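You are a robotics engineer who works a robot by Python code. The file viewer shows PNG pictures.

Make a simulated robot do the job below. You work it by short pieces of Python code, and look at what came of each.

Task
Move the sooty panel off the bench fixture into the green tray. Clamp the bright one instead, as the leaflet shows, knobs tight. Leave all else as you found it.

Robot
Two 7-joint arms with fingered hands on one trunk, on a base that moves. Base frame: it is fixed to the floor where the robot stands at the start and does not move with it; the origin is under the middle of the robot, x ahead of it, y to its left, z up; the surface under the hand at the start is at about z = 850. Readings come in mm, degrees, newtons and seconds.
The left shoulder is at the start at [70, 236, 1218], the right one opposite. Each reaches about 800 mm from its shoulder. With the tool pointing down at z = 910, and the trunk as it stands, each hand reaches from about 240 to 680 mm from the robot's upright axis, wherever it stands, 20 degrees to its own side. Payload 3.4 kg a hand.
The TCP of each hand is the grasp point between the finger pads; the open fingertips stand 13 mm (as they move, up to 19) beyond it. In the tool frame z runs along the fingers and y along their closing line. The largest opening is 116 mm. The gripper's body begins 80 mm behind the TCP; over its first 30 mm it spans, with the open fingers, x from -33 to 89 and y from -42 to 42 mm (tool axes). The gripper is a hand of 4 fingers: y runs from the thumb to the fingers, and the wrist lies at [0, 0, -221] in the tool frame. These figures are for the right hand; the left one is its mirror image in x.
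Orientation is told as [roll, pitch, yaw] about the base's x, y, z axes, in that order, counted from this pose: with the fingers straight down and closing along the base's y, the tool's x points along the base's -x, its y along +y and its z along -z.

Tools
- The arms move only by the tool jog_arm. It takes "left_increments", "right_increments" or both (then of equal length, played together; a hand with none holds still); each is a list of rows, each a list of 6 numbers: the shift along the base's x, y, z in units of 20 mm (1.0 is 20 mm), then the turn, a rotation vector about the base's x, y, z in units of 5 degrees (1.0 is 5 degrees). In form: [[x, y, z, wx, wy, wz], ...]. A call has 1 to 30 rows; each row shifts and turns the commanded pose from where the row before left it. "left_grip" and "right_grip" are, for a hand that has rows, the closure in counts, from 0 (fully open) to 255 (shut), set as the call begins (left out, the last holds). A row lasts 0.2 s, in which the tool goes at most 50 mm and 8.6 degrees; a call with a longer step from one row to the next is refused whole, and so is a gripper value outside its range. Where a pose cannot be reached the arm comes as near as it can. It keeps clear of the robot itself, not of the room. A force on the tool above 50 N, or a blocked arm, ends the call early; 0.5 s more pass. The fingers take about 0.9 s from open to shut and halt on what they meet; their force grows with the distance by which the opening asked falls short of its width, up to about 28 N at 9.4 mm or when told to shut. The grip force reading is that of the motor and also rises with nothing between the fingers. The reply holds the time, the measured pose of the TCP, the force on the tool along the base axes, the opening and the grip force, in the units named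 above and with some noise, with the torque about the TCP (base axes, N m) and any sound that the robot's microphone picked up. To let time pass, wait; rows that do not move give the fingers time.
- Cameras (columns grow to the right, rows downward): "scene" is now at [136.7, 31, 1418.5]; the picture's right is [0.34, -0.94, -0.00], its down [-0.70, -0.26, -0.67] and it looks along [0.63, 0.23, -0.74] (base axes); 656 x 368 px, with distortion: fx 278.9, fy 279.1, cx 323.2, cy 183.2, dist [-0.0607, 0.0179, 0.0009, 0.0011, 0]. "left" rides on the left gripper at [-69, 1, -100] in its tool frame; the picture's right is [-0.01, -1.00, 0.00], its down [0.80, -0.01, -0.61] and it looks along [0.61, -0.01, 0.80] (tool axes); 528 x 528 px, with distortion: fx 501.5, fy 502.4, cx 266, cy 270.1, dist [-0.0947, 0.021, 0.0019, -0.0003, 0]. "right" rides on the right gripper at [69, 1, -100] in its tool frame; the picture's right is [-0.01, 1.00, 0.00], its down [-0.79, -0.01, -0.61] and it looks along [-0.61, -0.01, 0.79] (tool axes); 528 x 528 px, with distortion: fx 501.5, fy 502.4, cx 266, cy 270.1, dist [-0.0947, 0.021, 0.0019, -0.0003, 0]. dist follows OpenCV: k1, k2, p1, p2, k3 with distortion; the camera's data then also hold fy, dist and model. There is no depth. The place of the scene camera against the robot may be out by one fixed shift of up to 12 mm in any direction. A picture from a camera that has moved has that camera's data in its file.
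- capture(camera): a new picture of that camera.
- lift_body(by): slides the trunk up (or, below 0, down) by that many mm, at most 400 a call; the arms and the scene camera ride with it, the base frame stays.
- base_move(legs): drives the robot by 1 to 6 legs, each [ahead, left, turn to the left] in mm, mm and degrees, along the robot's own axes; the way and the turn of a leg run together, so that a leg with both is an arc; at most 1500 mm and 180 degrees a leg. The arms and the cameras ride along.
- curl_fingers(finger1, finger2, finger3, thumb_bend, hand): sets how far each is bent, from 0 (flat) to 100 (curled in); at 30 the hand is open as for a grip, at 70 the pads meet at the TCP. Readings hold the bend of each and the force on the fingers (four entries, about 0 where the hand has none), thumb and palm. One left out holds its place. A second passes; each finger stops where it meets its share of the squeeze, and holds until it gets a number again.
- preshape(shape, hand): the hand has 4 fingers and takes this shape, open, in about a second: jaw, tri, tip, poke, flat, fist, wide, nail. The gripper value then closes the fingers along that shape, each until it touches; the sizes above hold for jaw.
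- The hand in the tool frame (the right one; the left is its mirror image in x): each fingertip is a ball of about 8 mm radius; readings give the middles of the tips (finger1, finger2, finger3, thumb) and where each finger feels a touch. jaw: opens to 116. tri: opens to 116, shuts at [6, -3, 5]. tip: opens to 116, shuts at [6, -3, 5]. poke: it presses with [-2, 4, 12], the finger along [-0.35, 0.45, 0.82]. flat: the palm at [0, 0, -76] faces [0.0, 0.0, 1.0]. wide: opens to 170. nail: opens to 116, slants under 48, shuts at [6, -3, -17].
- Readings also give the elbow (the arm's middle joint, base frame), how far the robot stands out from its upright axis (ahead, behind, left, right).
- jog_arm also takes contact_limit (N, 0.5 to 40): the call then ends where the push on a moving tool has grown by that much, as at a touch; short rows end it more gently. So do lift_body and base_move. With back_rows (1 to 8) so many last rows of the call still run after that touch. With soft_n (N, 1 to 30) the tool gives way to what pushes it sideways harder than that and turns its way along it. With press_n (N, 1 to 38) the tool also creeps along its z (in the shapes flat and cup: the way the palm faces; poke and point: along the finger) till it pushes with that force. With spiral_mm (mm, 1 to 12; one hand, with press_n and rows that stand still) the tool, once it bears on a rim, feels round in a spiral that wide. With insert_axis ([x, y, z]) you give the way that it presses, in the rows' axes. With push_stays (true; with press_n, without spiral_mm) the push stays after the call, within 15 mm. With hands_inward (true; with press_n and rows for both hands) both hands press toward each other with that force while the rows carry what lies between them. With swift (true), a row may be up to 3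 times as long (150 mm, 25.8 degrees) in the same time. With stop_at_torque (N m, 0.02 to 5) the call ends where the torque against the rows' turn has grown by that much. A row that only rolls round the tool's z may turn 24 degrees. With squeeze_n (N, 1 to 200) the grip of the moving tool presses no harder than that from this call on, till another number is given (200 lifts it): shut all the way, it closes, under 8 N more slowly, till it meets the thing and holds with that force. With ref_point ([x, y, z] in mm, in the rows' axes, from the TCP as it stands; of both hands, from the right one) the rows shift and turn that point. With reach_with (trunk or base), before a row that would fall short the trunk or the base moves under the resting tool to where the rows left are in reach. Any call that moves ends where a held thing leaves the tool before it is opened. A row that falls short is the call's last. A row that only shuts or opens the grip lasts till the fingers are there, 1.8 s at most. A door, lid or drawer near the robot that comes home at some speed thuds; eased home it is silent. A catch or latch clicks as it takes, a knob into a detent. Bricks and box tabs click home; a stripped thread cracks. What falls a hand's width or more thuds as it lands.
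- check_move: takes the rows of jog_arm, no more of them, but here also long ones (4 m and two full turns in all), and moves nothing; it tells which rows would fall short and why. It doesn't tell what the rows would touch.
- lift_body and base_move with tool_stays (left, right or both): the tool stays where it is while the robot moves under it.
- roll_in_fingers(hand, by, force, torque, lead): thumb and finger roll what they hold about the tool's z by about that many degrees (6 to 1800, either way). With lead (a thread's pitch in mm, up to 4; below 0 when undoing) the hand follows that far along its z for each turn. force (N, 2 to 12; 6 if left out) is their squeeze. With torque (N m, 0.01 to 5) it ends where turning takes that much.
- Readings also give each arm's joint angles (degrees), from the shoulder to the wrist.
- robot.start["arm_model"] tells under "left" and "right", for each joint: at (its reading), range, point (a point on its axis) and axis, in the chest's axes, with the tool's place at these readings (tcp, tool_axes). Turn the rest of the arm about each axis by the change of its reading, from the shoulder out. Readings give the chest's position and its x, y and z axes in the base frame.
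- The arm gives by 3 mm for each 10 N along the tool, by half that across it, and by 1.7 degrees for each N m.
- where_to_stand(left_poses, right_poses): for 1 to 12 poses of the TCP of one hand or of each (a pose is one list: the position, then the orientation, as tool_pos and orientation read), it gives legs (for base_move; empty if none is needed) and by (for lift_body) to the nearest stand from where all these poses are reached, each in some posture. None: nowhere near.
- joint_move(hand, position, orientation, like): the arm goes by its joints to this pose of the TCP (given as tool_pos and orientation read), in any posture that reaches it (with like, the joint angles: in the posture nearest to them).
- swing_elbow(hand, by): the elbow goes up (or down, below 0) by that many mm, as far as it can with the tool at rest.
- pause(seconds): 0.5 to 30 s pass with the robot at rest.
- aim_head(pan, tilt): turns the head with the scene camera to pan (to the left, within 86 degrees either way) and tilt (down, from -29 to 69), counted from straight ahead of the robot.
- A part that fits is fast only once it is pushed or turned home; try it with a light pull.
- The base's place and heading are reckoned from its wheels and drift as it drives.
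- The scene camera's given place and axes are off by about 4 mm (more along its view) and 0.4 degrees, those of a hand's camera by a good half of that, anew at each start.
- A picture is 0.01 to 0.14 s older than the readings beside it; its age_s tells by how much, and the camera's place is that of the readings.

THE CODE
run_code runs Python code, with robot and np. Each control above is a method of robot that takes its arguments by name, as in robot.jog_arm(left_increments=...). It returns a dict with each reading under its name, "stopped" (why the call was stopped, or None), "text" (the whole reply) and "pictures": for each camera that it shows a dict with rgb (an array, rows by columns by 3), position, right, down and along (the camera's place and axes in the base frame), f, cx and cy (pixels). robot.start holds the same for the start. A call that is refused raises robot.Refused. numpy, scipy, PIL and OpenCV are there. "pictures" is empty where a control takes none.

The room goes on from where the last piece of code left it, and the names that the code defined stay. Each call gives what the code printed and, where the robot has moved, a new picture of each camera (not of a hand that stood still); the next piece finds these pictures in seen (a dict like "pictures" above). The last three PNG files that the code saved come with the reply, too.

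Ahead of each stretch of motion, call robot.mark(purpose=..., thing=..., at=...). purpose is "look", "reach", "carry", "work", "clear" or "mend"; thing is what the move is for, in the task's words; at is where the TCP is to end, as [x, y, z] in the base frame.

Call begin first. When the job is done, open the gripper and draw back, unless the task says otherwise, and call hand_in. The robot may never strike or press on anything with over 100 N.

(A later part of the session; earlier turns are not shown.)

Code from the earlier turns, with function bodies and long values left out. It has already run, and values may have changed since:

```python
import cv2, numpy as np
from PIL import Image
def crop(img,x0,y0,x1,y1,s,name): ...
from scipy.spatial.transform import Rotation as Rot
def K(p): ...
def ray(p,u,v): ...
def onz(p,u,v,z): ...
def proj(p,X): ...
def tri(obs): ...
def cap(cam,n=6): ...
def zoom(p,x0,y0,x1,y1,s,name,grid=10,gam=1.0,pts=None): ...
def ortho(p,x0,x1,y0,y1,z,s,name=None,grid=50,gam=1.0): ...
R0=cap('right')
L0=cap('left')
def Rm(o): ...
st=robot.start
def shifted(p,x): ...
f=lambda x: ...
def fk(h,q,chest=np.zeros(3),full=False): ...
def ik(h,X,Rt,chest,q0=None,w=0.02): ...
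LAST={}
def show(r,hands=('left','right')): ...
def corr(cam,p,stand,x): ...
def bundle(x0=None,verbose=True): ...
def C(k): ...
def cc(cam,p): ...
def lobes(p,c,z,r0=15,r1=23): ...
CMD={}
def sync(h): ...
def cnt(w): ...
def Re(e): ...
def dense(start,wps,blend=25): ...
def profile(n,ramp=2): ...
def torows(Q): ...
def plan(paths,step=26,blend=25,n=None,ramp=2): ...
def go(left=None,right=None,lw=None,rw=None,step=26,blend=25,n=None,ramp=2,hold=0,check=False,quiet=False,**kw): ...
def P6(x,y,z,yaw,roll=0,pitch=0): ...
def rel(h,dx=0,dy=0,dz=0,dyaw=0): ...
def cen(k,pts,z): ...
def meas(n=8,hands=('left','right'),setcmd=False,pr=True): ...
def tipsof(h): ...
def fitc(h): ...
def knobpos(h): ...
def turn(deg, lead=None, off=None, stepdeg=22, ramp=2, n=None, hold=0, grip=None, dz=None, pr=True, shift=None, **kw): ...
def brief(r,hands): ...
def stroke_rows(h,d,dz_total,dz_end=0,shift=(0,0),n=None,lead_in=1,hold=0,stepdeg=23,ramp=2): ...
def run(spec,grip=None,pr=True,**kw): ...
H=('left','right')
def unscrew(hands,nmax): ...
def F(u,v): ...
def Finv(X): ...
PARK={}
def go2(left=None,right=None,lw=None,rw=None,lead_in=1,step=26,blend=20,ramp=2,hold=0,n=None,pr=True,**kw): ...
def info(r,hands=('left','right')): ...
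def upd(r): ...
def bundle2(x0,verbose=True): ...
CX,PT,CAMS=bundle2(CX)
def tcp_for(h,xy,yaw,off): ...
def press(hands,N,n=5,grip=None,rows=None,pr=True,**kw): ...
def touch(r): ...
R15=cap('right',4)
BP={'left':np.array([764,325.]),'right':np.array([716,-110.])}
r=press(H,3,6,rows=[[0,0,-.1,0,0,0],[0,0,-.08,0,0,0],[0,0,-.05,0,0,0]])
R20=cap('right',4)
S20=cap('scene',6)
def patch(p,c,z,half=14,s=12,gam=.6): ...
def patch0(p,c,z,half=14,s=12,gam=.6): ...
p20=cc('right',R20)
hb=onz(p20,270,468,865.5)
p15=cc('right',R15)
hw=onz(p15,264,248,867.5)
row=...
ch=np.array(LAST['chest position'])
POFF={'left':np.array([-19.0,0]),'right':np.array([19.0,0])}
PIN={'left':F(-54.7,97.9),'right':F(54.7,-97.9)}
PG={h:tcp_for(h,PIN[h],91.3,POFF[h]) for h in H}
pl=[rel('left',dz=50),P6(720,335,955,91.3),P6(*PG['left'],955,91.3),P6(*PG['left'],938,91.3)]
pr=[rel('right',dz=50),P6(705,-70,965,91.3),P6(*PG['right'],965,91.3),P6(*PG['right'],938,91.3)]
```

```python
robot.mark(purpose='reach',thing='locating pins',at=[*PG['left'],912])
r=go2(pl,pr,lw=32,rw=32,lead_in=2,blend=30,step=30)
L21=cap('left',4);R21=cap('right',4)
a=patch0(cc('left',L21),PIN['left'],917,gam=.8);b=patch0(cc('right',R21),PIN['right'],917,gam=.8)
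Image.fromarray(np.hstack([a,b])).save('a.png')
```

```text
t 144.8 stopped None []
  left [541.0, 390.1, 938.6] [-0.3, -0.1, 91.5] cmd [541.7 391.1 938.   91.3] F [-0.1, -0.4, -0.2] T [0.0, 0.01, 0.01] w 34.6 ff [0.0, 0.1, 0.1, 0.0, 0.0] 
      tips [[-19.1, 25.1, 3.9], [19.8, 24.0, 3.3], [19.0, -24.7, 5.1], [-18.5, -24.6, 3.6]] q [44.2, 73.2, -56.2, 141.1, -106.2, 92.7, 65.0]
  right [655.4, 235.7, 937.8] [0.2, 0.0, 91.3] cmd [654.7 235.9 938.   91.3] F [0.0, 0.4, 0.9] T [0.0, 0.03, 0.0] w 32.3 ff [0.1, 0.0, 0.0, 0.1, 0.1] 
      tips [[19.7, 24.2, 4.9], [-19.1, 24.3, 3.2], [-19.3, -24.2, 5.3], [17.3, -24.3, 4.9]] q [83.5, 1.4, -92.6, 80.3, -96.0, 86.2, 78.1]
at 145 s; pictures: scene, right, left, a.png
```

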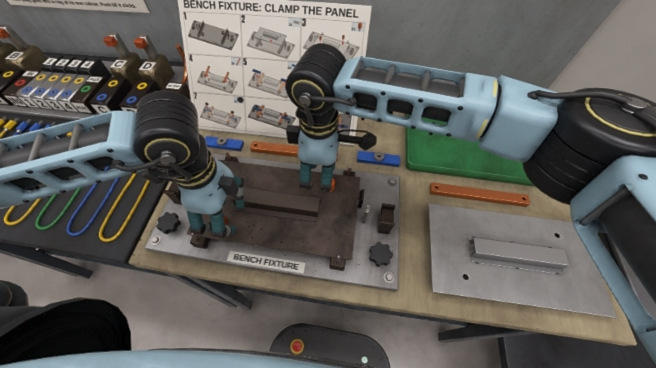

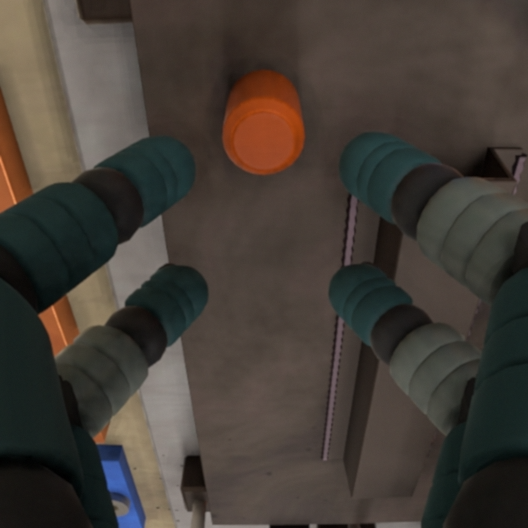

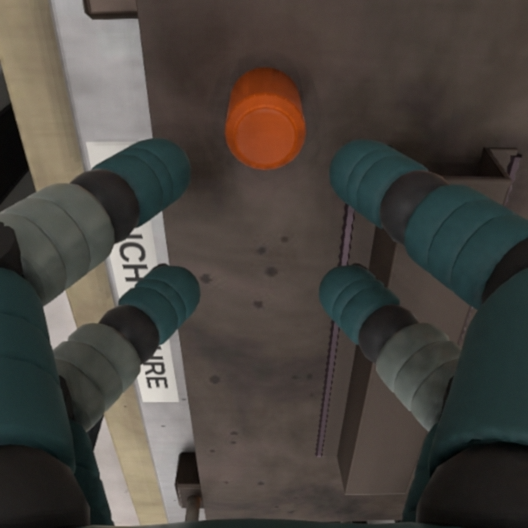

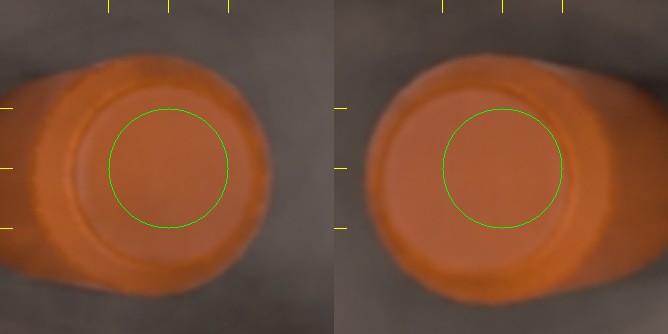

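```python
def mountA(h):
    s=1 if h=='right' else -1
    A=np.array([[-0.01,s*1.0,0.0],[-s*0.795,-0.007,-0.607],[-s*0.607,-0.006,0.795]]).T
    return A
# mount from the start pictures (tool near 0,0,0)
MNT={}
for h,p in (('left',L0),('right',R0)):
    Rt=Rm(st[h+'_orientation']);A=np.stack([p['right'],p['down'],p['along']],1)
    MNT[h]=(Rt.T@A,np.array([-69 if h=='left' else 69,1,-100.]));print(h,(Rt.T@A).T.round(3),Rt.T@(p['position']-st[h+'_tool_pos']))
def toolof(h,p):
    A=np.stack([p['right'],p['down'],p['along']],1);Rt=A@np.linalg.inv(MNT[h][0])
    return p['position']-Rt@MNT[h][1],Rt
def eul(Rt): return Rot.from_matrix(Rt@np.diag([-1,1,-1.])).as_euler('xyz',degrees=True)
for n in (7,8,11,12,13,14,15,16,17,18,19,20,21):
    print(n,*[np.r_[toolof(h,globals()[c+str(n)])[0],eul(toolof(h,globals()[c+str(n)])[1])].round(1) for h,c in (('left','L'),('right','R'))])
```

```text
left [[-0.012 -1.     0.   ]
 [ 0.794 -0.01  -0.608]
 [ 0.607 -0.007  0.794]] [ -68.59919738    0.51972892 -100.5       ]
right [[-0.01   1.     0.001]
 [-0.794 -0.007 -0.608]
 [-0.608 -0.007  0.794]] [ 69.87257519   1.02164802 -99.77820138]
7 [ 595.5  490.4  976.6    0.1   -0.1 -179. ] [ 602.7  138.   975.3   -0.3   -0.1 -178.5]
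8 [ 594.   490.   976.2    0.2   -0.  -179. ] [ 602.6  137.8  975.4   -0.3   -0.  -178.5]
11 [592.2 486.8 957.9  -0.1   0.2  91.1] [601.8 139.5 957.2   0.4   0.4  91.6]
12 [594.1 486.6 923.2   0.    0.1  91.2] [600.8 139.5 920.8   0.4   0.5  91.6]
13 [594.6 488.2 921.5   0.1   0.2  91.1] [601.2 139.5 920.3   0.4   0.5  91.7]
14 [593.  486.7 959.4   0.1   0.1  91.2] [601.9 140.  959.5   0.5   0.4  91.6]
15 [757.7 500.3 864.9   0.   -0.2  91.1] [776.3 120.9 863.5   0.    0.5  91.1]
16 [ 592.5  448.1  934.9   -0.3   -0.2 -179. ] [ 600.4  181.1  934.5    0.4    0.2 -178.6]
17 [ 592.9  446.3  907.1   -0.1   -0.4 -179. ] [ 600.   180.   906.4    0.4    0.1 -178.7]
18 [ 593.6  447.5  906.8   -0.2   -0.2 -179.1] [ 600.   180.4  906.1    0.4    0.1 -178.7]
19 [ 592.9  447.2  940.7   -0.2   -0.3 -178.9] [ 601.8  181.9  940.1    0.3    0.3 -178.7]
20 [761.9 323.3 864.3  -0.1  -0.3  91.3] [ 716.1 -109.6  864.1    0.3    0.2   91.4]
21 [540.  388.5 936.6  -0.2  -0.2  91.2] [653.6 236.1 938.    0.2   0.   91.3]
at 145 s; pictures: none, as the robot has not moved
```

```python
def camT(h,p):
    A,pos=MNT[h];q=dict(p);q['position']=pos.copy();q['right'],q['down'],q['along']=A.T
    return corr(h,q,1,CX)
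def camAt(h,p,pose):
    q=camT(h,p);Rt=Rm(pose[3:]);o=dict(q);o['position']=pose[:3]+Rt@q['position']
    for k in ('right','down','along'): o[k]=Rt@q[k]
    return o
def circ(c,r,z,n=60): t=np.linspace(0,2*np.pi,n,endpoint=False);return np.stack([c[0]+r*np.cos(t),c[1]+r*np.sin(t),np.full(n,z)],1)
def overlay(p,sets,x0,y0,x1,y1,s,gam=.7):
    img=(255*(p['rgb'][y0:y1,x0:x1]/255.)**gam).astype(np.uint8);c=cv2.resize(img,None,fx=s,fy=s,interpolation=cv2.INTER_CUBIC).copy()
    cols=[(0,255,0),(255,255,0),(0,255,255),(255,0,255),(255,255,255)]
    for i,X in enumerate(sets):
        for u,v in proj(p,X): cv2.circle(c,(int(round((u-x0+.5)*s)),int(round((v-y0+.5)*s))),1,cols[i%5],-1)
    for x in range((x0//20+1)*20,x1,20): cv2.putText(c,str(x),(int((x-x0+.5)*s)-12,20),0,0.4,(255,255,0),1);cv2.line(c,(int((x-x0+.5)*s),0),(int((x-x0+.5)*s),7),(255,255,0),1)
    for y in range((y0//20+1)*20,y1,20): cv2.putText(c,str(y),(10,int((y-y0+.5)*s)+4),0,0.4,(255,255,0),1);cv2.line(c,(0,int((y-y0+.5)*s)),(7,int((y-y0+.5)*s)),(255,255,0),1)
    return c
def ballsil(p,c,r,n=60):
    d=np.array(c)-p['position'];D=np.linalg.norm(d);d/=D;e1=np.cross(d,[0,1,0]);e1/=np.linalg.norm(e1);e2=np.cross(d,e1)
    t=np.linspace(0,2*np.pi,n,endpoint=False);return np.array(c)-d*r*r/D+r*np.sqrt(1-r*r/D/D)*(np.outer(np.cos(t),e1)+np.outer(np.sin(t),e2))
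ims=[]
for h,p,uvp in (('left',L21,(265.5,131)),('right',R21,(263.5,136))):
    q=camT(h,p);X=onz(q,*uvp,20.7);print(h,X.round(1))
    sets=[np.vstack([circ(X,7.6,20.7),circ(X,10,23),circ(X,10,47.5)]),np.vstack([ballsil(q,[sx*19,sy*24.4,4.7],8) for sx in (-1,1) for sy in (-1,1)])]
    ims.append(overlay(q,sets,110,55,420,340,3))
Image.fromarray(ims[0]).save('a.png');Image.fromarray(ims[1]).save('b.png')
```

```text
left [-23.   -1.3  20.7]
right [18.6 -0.1 20.7]
at 145 s; pictures: a.png, b.png
```

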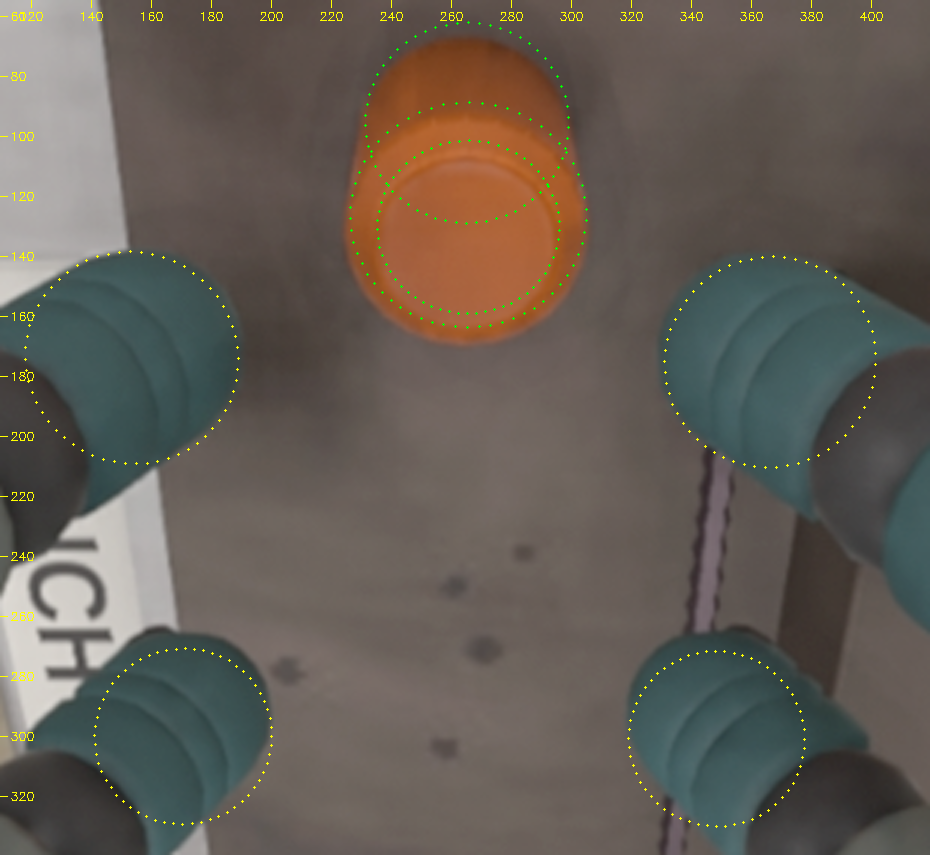

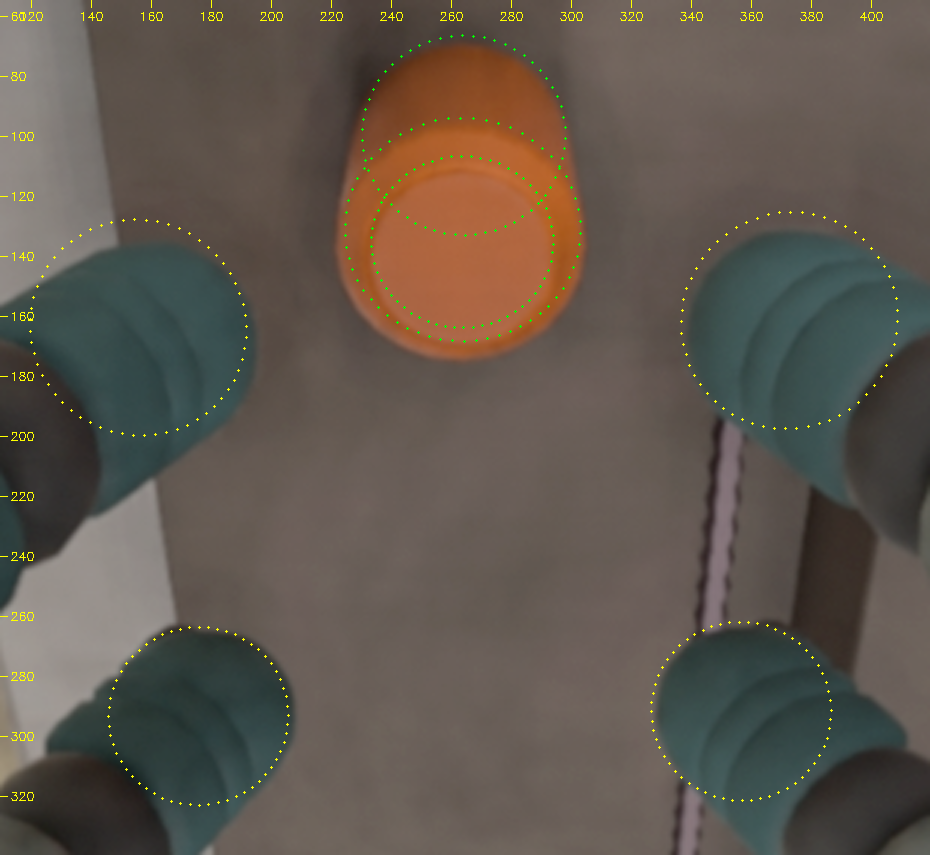

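```python
r=go2([rel('left',1.0,2.4,-10),rel('left',1.0,2.4,-26.6)],[rel('right',0.3,0.4,-10),rel('right',0.3,0.4,-26.6)],lead_in=0,step=9,blend=4,pr=False)
L22=cap('left',4);R22=cap('right',4)
r=go2([CMD['left']],[CMD['right']],lw=0,rw=0,lead_in=0,n=1,hold=7,squeeze_n=12);touch(r)
PGRIP={h:CMD[h].copy() for h in H}
L23=cap('left',4);R23=cap('right',4)
```

```text
t 148.7 stopped None []
  left [542.0, 391.5, 911.0] [-0.3, -0.1, 91.5] cmd [542.7 393.5 911.4  91.3] F [0.13, 0.01, 0.04] T [0.04, 0.01, -0.03] w 14.1 ff [9.4, 0.0, 0.0, 0.0, 9.1] 
      tips [[-18.8, 13.9, 3.6], [19.8, 6.9, 3.9], [19.1, -4.1, 4.0], [-17.8, -16.6, 3.4]] q [41.1, 73.1, -58.7, 139.5, -111.0, 89.3, 64.0]
  right [656.0, 236.0, 911.3] [0.2, 0.0, 91.3] cmd [655.  236.3 911.4  91.3] F [0.3, 0.12, 0.08] T [-0.02, 0.03, 0.01] w 12.3 ff [10.9, 0.1, 0.0, 0.1, 10.7] 
      tips [[18.4, 16.9, 3.4], [-19.1, 6.2, 3.3], [-18.6, -3.4, 3.5], [18.3, -15.4, 4.1]] q [81.1, 0.8, -94.6, 78.9, -97.9, 83.7, 77.7]
   touch left [[-20.1, 8.4, 3.7], None, None, [-19.8, -11.7, 3.3]]
   touch right [[18.7, 11.1, 3.4], None, None, [19.3, -10.0, 4.1]]
at 149 s; pictures: scene, right, left
```

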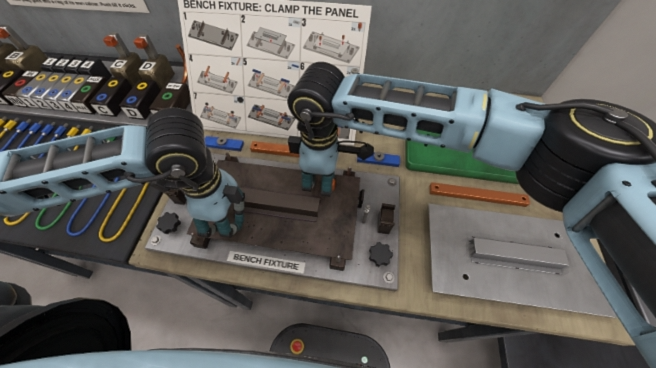

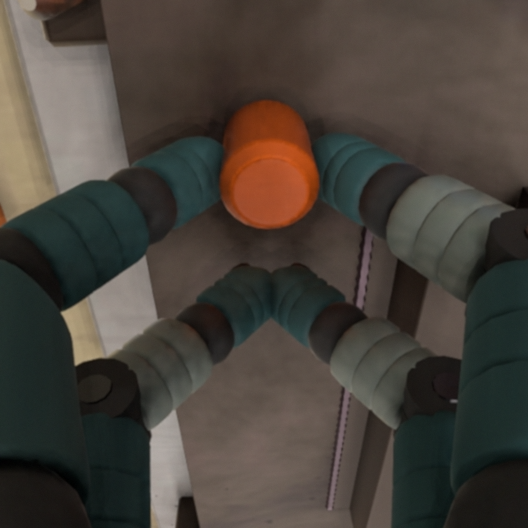

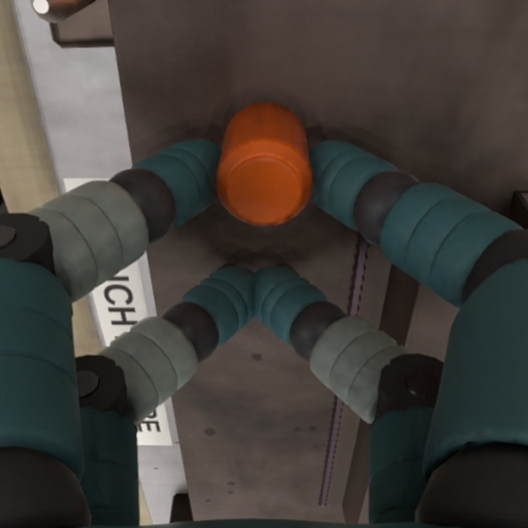

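```python
robot.mark(purpose='carry',thing='locating pins',at=[542,393,960])
r=go2(left=[rel('left',dz=48)],lead_in=0,step=8,ramp=2,contact_limit=8);touch(r)
L24=cap('left',5);S24=cap('scene',6)
zoom(L24,190,20,340,240,5,'a.png',gam=.6);zoom(S24,170,170,270,260,10,'b.png',gam=.6)
```

```text
t 151.4 stopped None []
  left [541.4, 392.2, 958.8] [-0.3, -0.1, 91.5] cmd [542.7 393.5 959.4  91.3] F [0.6, 0.3, -0.4] T [0.0, 0.01, -0.01] w 13.9 ff [9.2, 0.0, 0.0, 0.1, 9.3] 
      tips [[-18.8, 13.9, 3.6], [19.8, 6.9, 3.9], [19.1, -4.1, 4.0], [-19.2, -16.5, 4.1]] q [46.3, 73.8, -53.2, 141.8, -101.7, 95.2, 64.9]
   touch left [[-20.5, 8.7, 4.3], None, None, [-20.2, -12.3, 4.0]]
   touch right [[19.2, 11.9, 4.0], None, None, [18.8, -9.9, 3.5]]
at 151 s; pictures: scene, left, a.png, b.png
```

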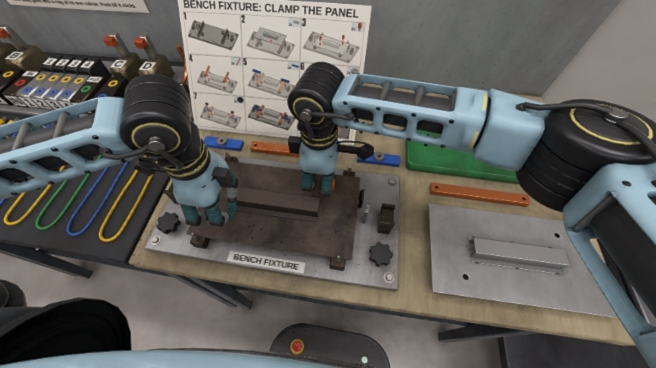

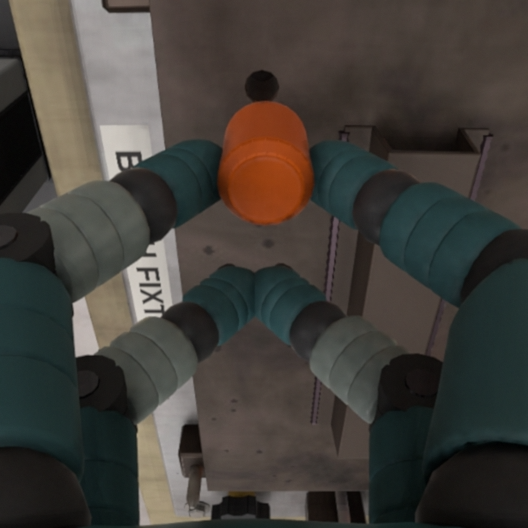

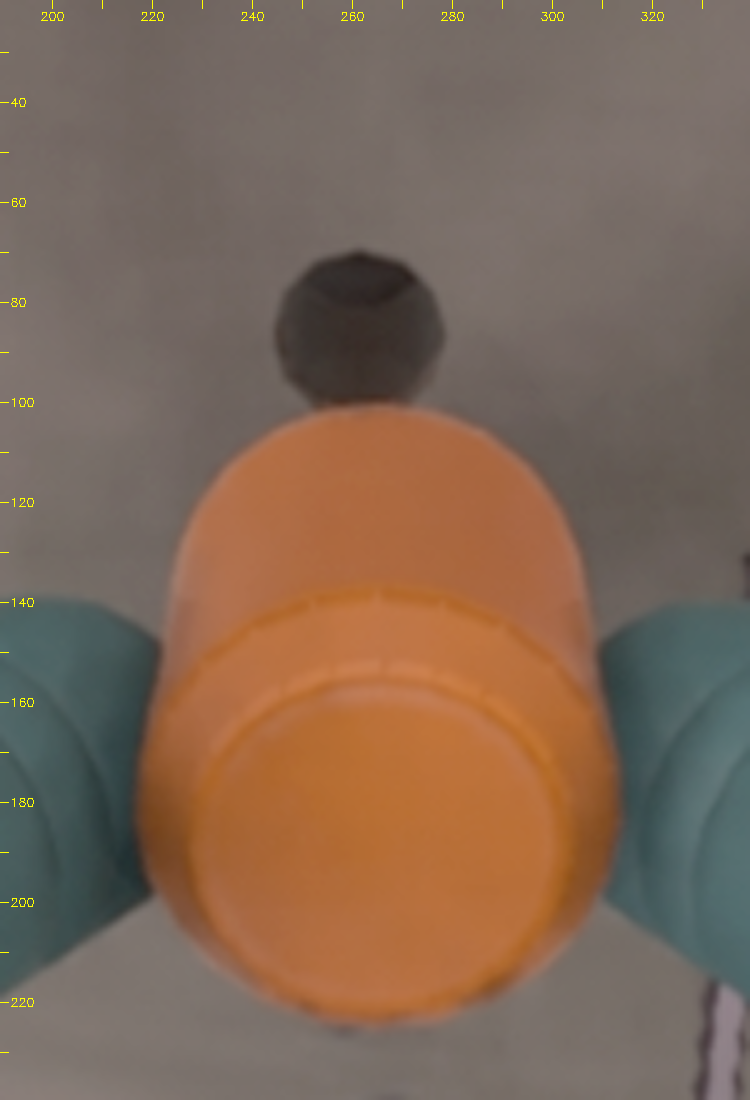

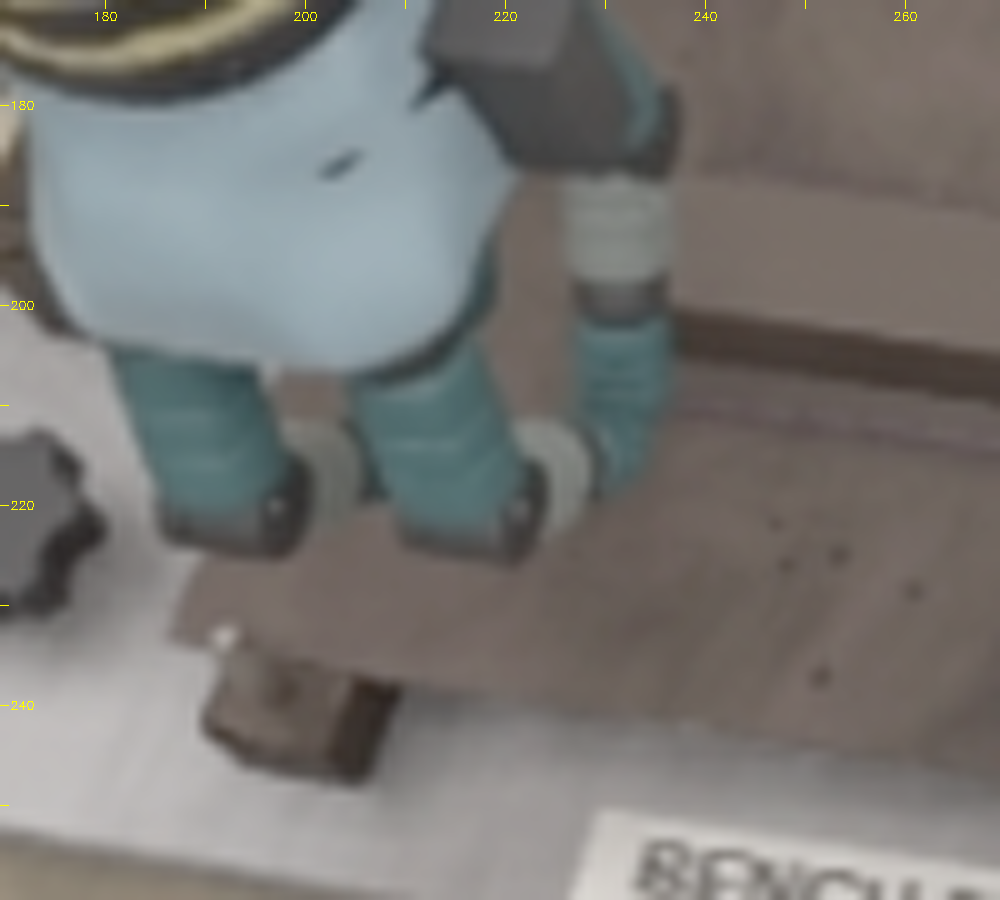

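```python
WH=np.array([776.3,119.8])
tr=tcp_for('right',WH,91.3,POFF['right']);print(tr)
pl=[P6(545,440,975,91.3),P6(548,525,980,91.3)]
pr=[rel('right',dz=66),P6(*tr,977,91.3),P6(*tr,938,91.3)]
go(pl,pr,check=True)
r=go2(pl,pr,lead_in=0,step=20,blend=18,ramp=3);touch(r)
R25=cap('right',5)
zoom(R25,190,20,340,240,5,'a.png',gam=.7)
```

```text
[775.86894066 138.79510958]
12 rows; every row is in reach
left fingertips at the last pose, as now bent (base frame): [[532.0, 542.0, 976.0], [540.0, 504.0, 976.0], [551.0, 504.0, 976.0], [563.0, 543.0, 976.0]]
right fingertips at the last pose, as now bent (base frame): [[760.0, 120.0, 934.0], [770.0, 159.0, 934.0], [780.0, 159.0, 934.0], [791.0, 122.0, 934.0]]
t 155.0 stopped None []
  left [547.1, 523.0, 979.0] [-0.3, -0.1, 91.5] cmd [548.  525.  980.   91.3] F [-0.6, -0.2, 0.3] T [0.01, 0.02, 0.0] w 13.8 ff [9.3, 0.1, 0.0, 0.0, 9.4] 
      tips [[-18.8, 13.9, 3.6], [19.8, 6.9, 3.9], [19.1, -4.1, 4.0], [-19.2, -16.5, 4.1]] q [45.0, 103.2, -51.6, 133.9, -87.6, 79.2, 35.2]
  right [776.7, 138.7, 937.9] [0.3, 0.0, 91.3] cmd [775.9 138.8 938.   91.3] F [-0.2, 0.1, -0.4] T [0.01, 0.02, -0.01] w 12.3 ff [10.9, 0.0, 0.0, 0.1, 10.6] 
      tips [[18.4, 16.9, 3.4], [-19.1, 6.2, 3.3], [-18.6, -3.4, 3.5], [18.3, -15.4, 4.1]] q [83.9, 7.2, -90.9, 60.0, -94.4, 85.6, 51.8]
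   touch left [[-19.2, 8.7, 4.1], None, None, [-20.1, -11.3, 4.2]]
   touch right [[18.5, 11.4, 4.0], None, None, [19.4, -10.3, 4.4]]
at 155 s; pictures: scene, right, left, a.png
```

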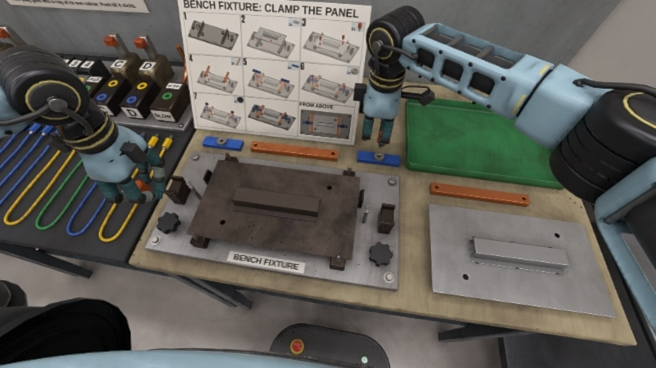

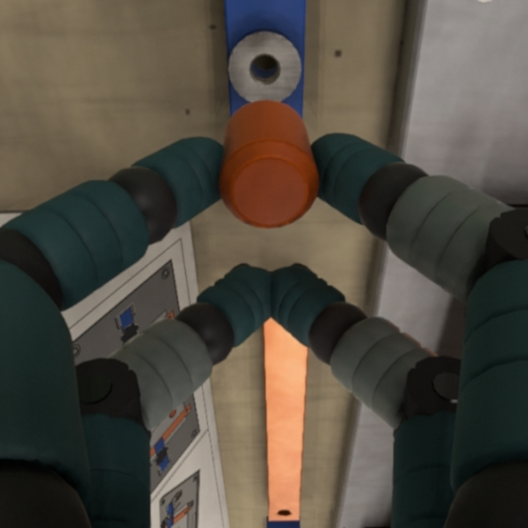

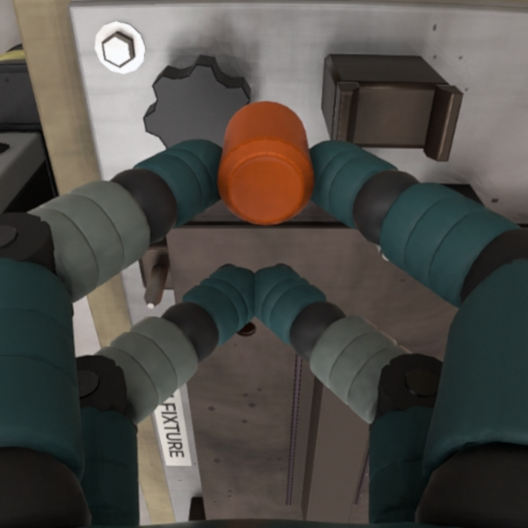

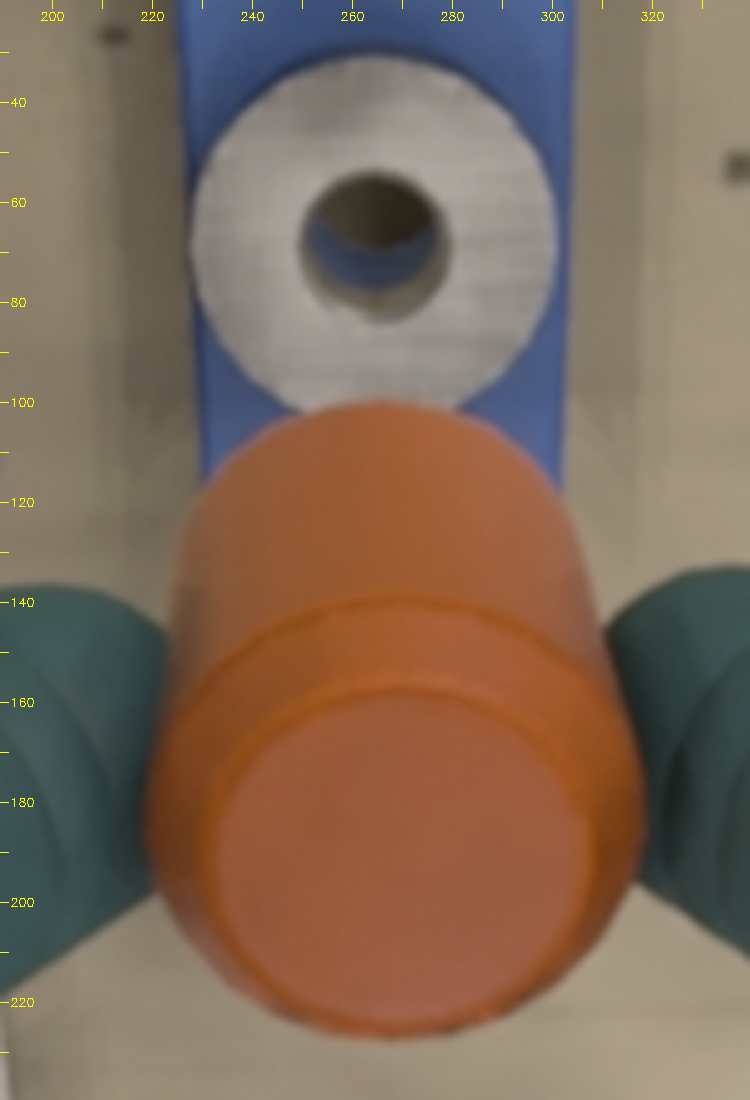

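```python
S25=cap('scene',12)
zoom(S25,355,110,410,172,16,'a.png',gam=.7,grid=5)
q=camT('right',R25);top=onz(q,269.5,191,-5.8);hole=onz(q,264.3,68.7,938-867.4);print(top,hole)
Image.fromarray(overlay(q,[np.vstack([circ(top,7.6,-5.8),circ(top,10,-2),circ(top,10,21)]),np.vstack([circ(hole,5,hole[2]),circ(hole,12,hole[2])])],190,20,340,240,5)).save('b.png')
```

```text
[17.39260609  1.21388541 -5.8       ] [21.65403401 -0.0604526  70.6       ]
at 155 s; pictures: a.png, b.png
```

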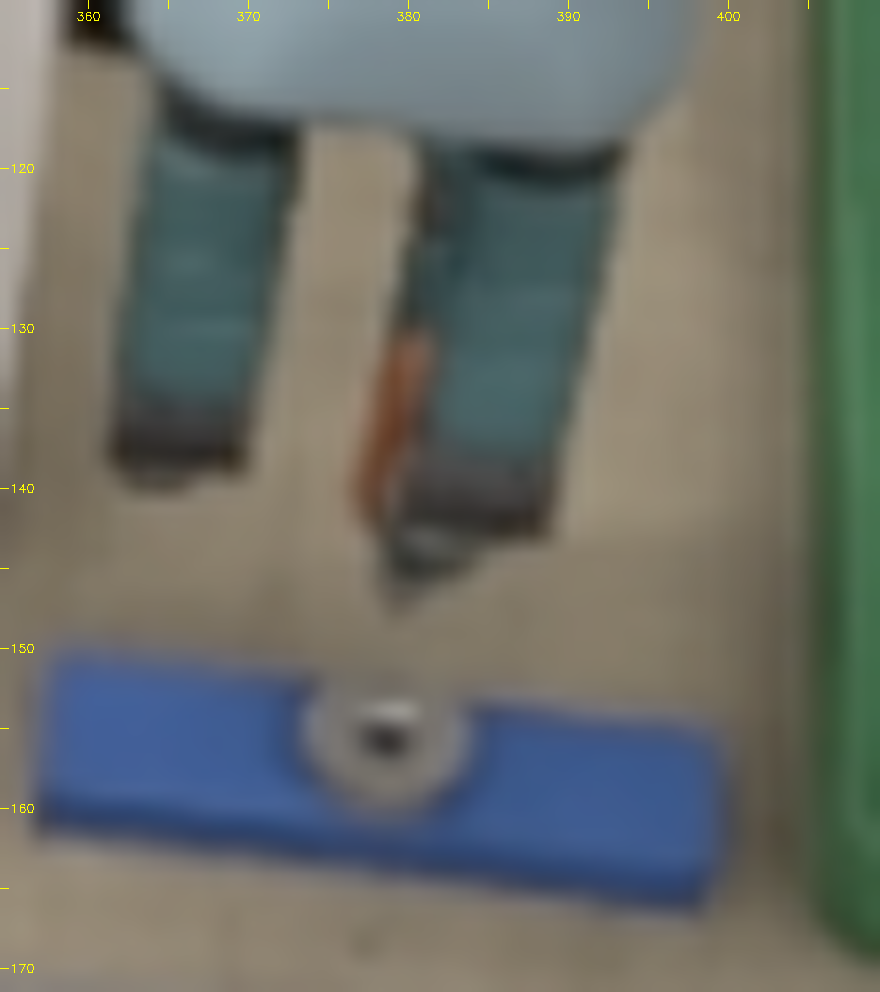

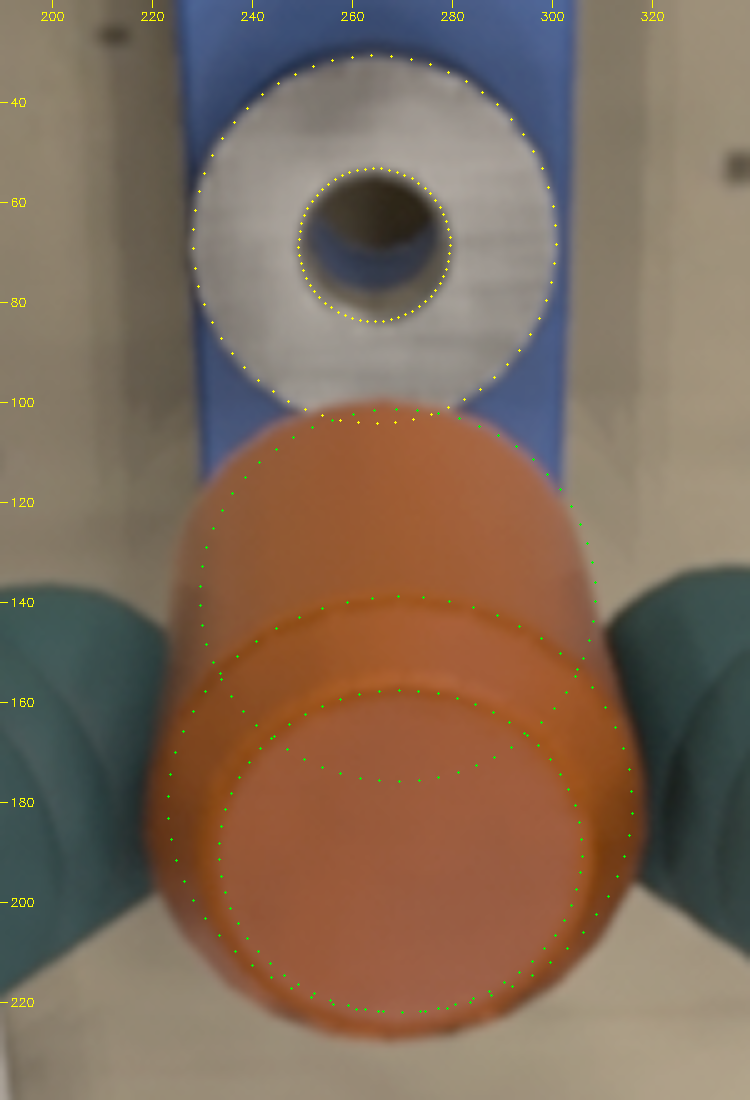

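```python
ps=cc('scene',S25);d=ray(ps,379.3,147.6);t=(776.5-ps['position'][0])/d[0];print('tip',ps['position']+t*d,'washer',onz(ps,378.6,155.3,867.4))
r=go2(right=[rel('right',-0.4,-3.5,-14),rel('right',-0.4,-3.5,-51)],lead_in=0,step=6,blend=4,ramp=1,contact_limit=3);touch(r)
```

```text
tip [776.5        120.28375379 895.10724065] washer [776.19642795 117.3348548  867.4       ]
t 157.5 stopped stopped in row 9 (right hand): the force on the tool changed by as much as was asked; the commanded pose now lies on the row's line, as far along as the tool got ["stopped in row 9 (right hand): the force on the tool changed by as much as was asked; the commanded pose now lies on the row's line, as far along as the tool got"]
  right [775.9, 136.8, 903.4] [0.2, 0.0, 91.3] cmd [775.5 135.3 887.   91.3] F [0.0, 0.0, 1.6] T [0.0, -0.02, 0.0] w 12.2 ff [11.4, 0.0, 0.0, 0.1, 11.5] 
      tips [[18.4, 16.9, 3.4], [-19.1, 6.2, 3.3], [-18.6, -3.4, 3.5], [18.3, -15.4, 4.1]] q [80.8, 7.1, -92.5, 58.7, -96.0, 82.2, 51.1]
   touch left [[-19.6, 8.5, 3.9], None, None, [-19.1, -12.0, 3.9]]
   touch right [[18.4, 10.8, 3.9], None, None, [19.1, -9.2, 3.8]]
at 157 s; pictures: scene, right
```

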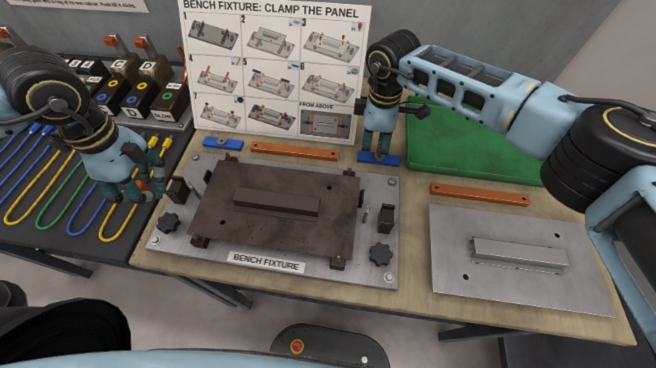

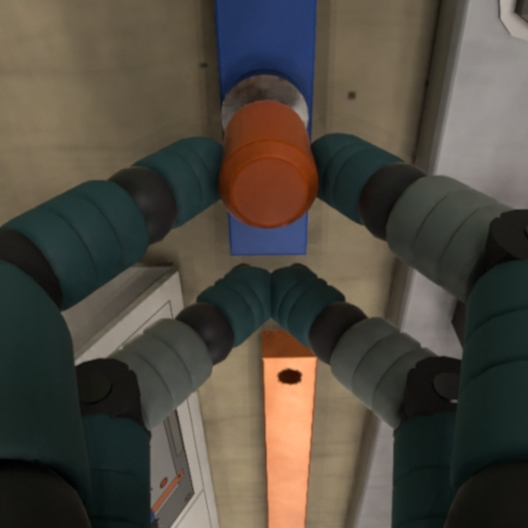

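```python
R26=cap('right',6);q=camT('right',R26);zt=903.4-867.4
c=np.array([18.1,0.3,zt])
Image.fromarray(overlay(q,[np.vstack([circ(top,7.6,-5.8),circ(top,10.5,-2),circ(top,10.5,21)]),np.vstack([circ(c,5,zt),circ(c,12,zt),circ(c,12,zt+6)])],190,40,340,270,5)).save('a.png')
S26=cap('scene',10);zoom(S26,355,120,410,172,16,'b.png',gam=.7,grid=5)
```

```text
at 157 s; pictures: a.png, b.png
```

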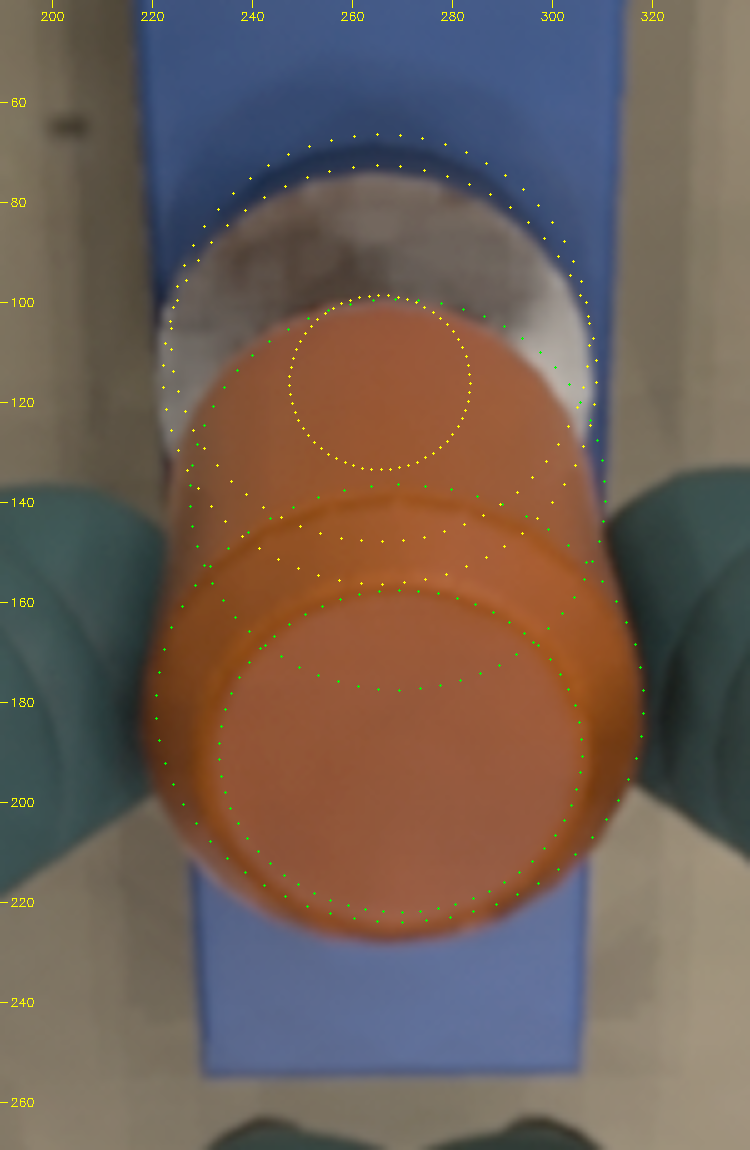

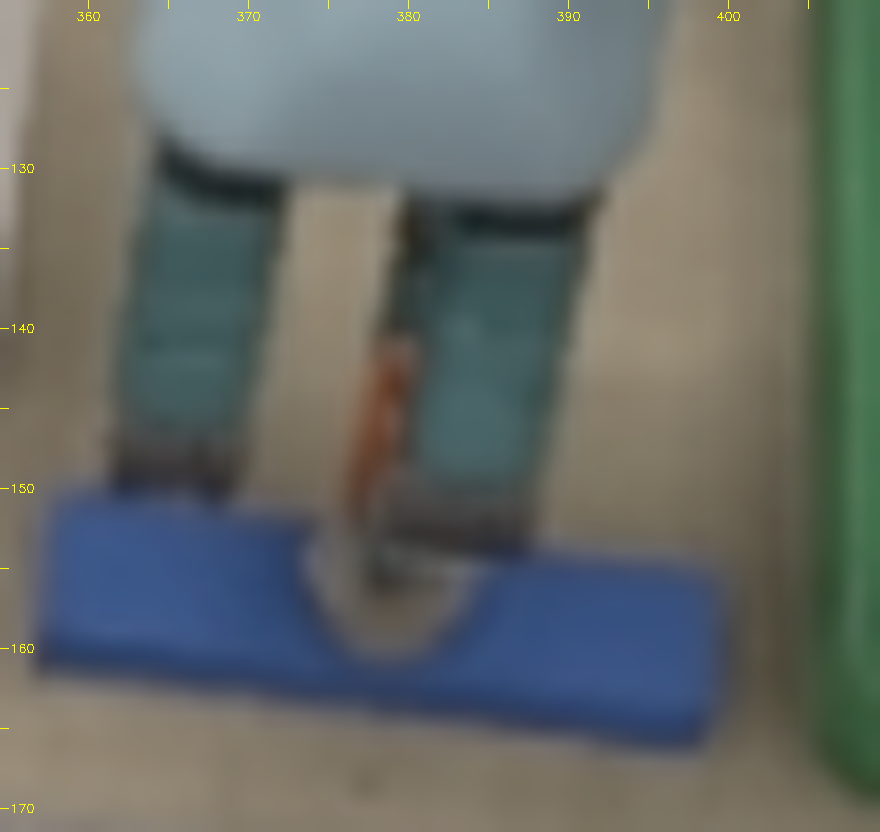

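```python
CMD['right']=P6(775.5,135.3,902.8,91.3)
g=PGRIP['right']
robot.mark(purpose='mend',thing='right locating pin',at=list(g[:3]))
r=go2(right=[rel('right',dz=72),g+[0,0,64,0,0,0],g+[0,0,36,0,0,0]],lead_in=0,step=26,blend=20,ramp=2)
R27=cap('right',5);q=camT('right',R27)
zoom(R27,190,20,340,240,5,'a.png',gam=.6)
```

```text
t 160.3 stopped None []
  right [655.5, 235.6, 948.4] [0.2, 0.0, 91.3] cmd [655.  236.3 947.4  91.3] F [-0.1, 0.8, -0.5] T [-0.01, -0.01, 0.02] w 12.2 ff [11.0, 0.0, 0.0, 0.1, 10.9] 
      tips [[18.4, 16.9, 3.4], [-19.1, 6.2, 3.3], [-18.6, -3.4, 3.5], [18.3, -15.4, 4.1]] q [84.5, 1.5, -91.7, 80.6, -95.1, 87.3, 78.2]
at 160 s; pictures: scene, right, a.png
```

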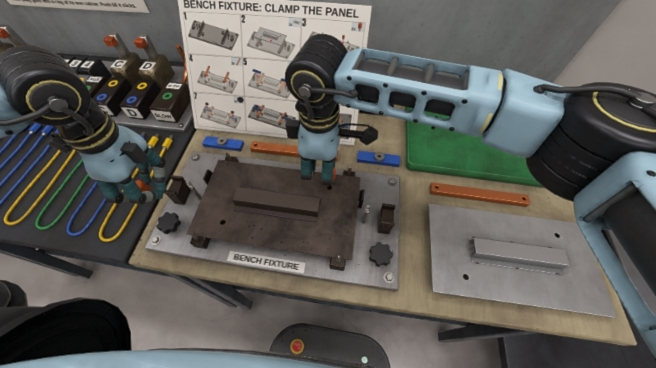

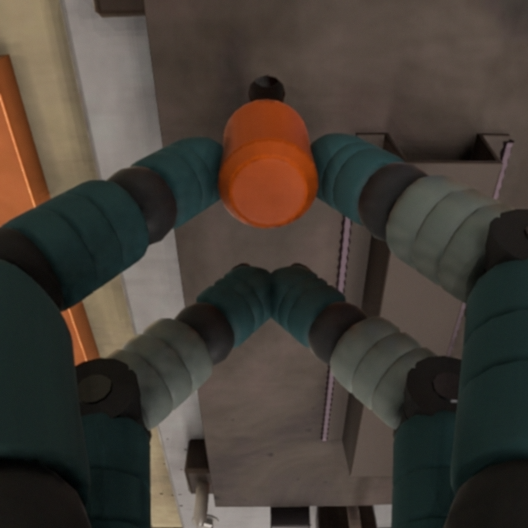

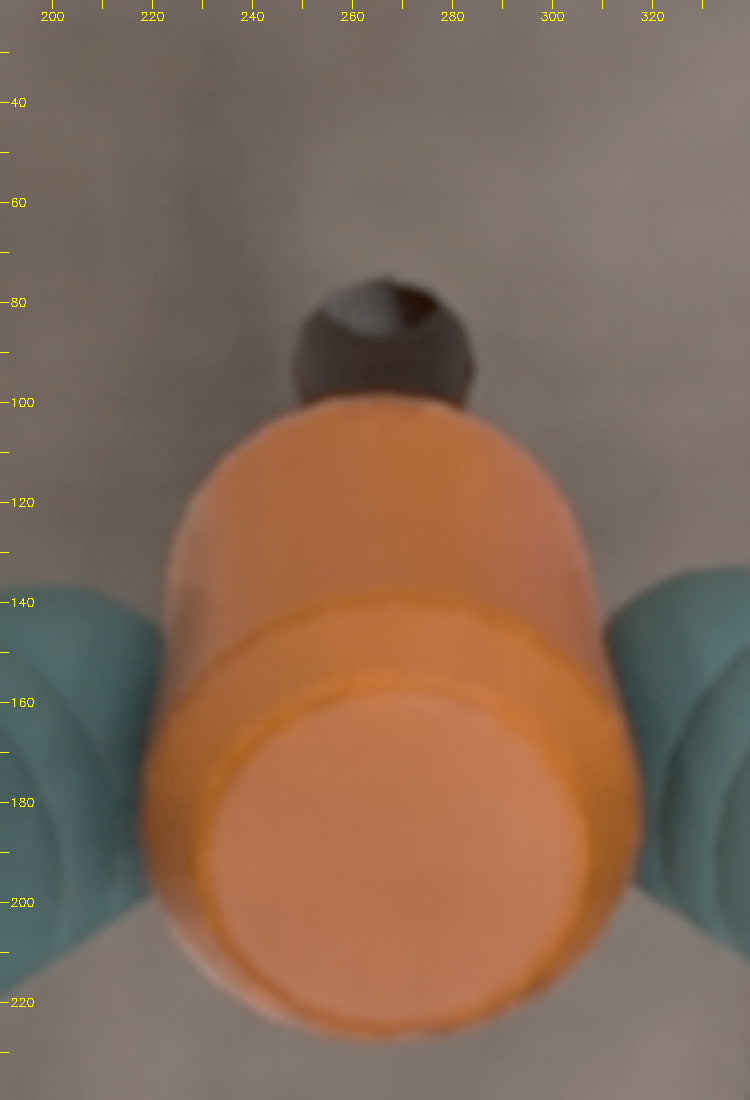

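```python
hole=onz(q,266.3,93,947.6-890);print('hole in tool',hole)
d=Rm(CMD['right'][3:])@np.array([hole[0]-17.9,hole[1]+0.2,0]);print(d)
r=go2(right=[rel('right',d[0],d[1],-10),rel('right',d[0],d[1],-37)],lead_in=0,step=6,blend=3,ramp=1,contact_limit=4)
AZ=17;TILT=40
RT=(Rot.from_rotvec(np.radians(-TILT)*np.array([-np.sin(np.radians(AZ)),np.cos(np.radians(AZ)),0]))).as_matrix()@Rm([0,0,180+AZ])
ET=eul(RT);ET[2]%=360;print(ET,RT.round(2))
def tiltpose(X,off=(-19,0,4.5)): return np.r_[np.array(X)-RT@np.array(off),ET]
print(tiltpose([*PIN['right'],906.5]))
```

```text
hole in tool [17.68261807  0.5508843  57.6       ]
[-0.75562285  0.20029041  0.        ]
t 162.5 stopped None []
  right [654.6, 236.3, 910.8] [0.2, 0.0, 91.3] cmd [654.3 236.5 910.4  91.3] F [0.0, 0.1, 0.0] T [0.01, -0.01, 0.03] w 11.2 ff [10.4, 0.0, 0.0, 0.1, 10.7] 
      tips [[19.0, 14.9, 4.4], [-19.1, 6.2, 3.3], [-18.6, -3.4, 3.5], [18.5, -15.7, 3.9]] q [81.1, 0.8, -94.7, 78.8, -97.9, 83.6, 77.6]
[  0.  40. 197.] [[ 0.73  0.29  0.61]
 [ 0.22 -0.96  0.19]
 [ 0.64  0.   -0.77]]
[666.31031335 220.30573196 922.16016458   0.          40.         197.        ]
at 163 s; pictures: scene, right
```

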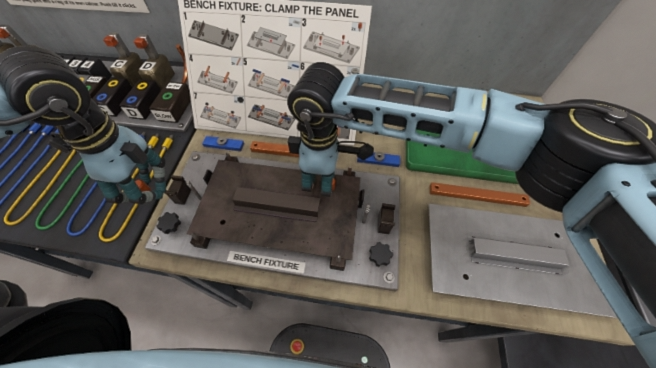

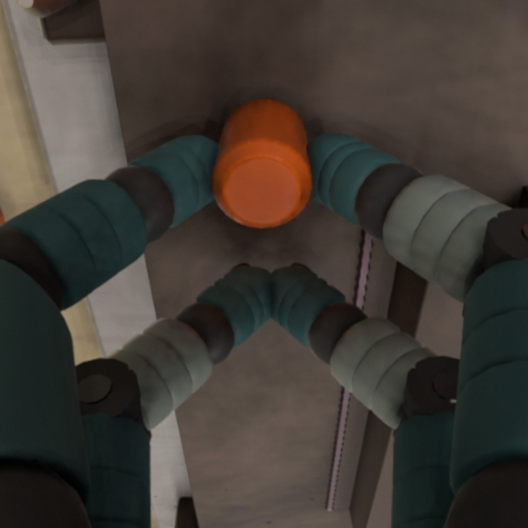

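```python
SH=np.array([950.6,115.2])
p1=[rel('right',dz=34),tiltpose([*PIN['right'],942]),tiltpose([*PIN['right'],930])]
rest=[tiltpose([*PIN['right'],906.5]),tiltpose([*PIN['right'],968]),tiltpose([*SH,950]),tiltpose([*SH,890])]
rows=torows(np.array([CMD['right']]+p1+rest));r=robot.check_move(right_increments=rows);print(r['text'])
```

```text
every row is in reach
right fingertips at the last pose, as now bent (base frame): [[983.0, 110.0, 915.0], [952.0, 110.0, 891.0], [949.0, 120.0, 891.0], [973.0, 140.0, 915.0]]
at 163 s; pictures: scene
```

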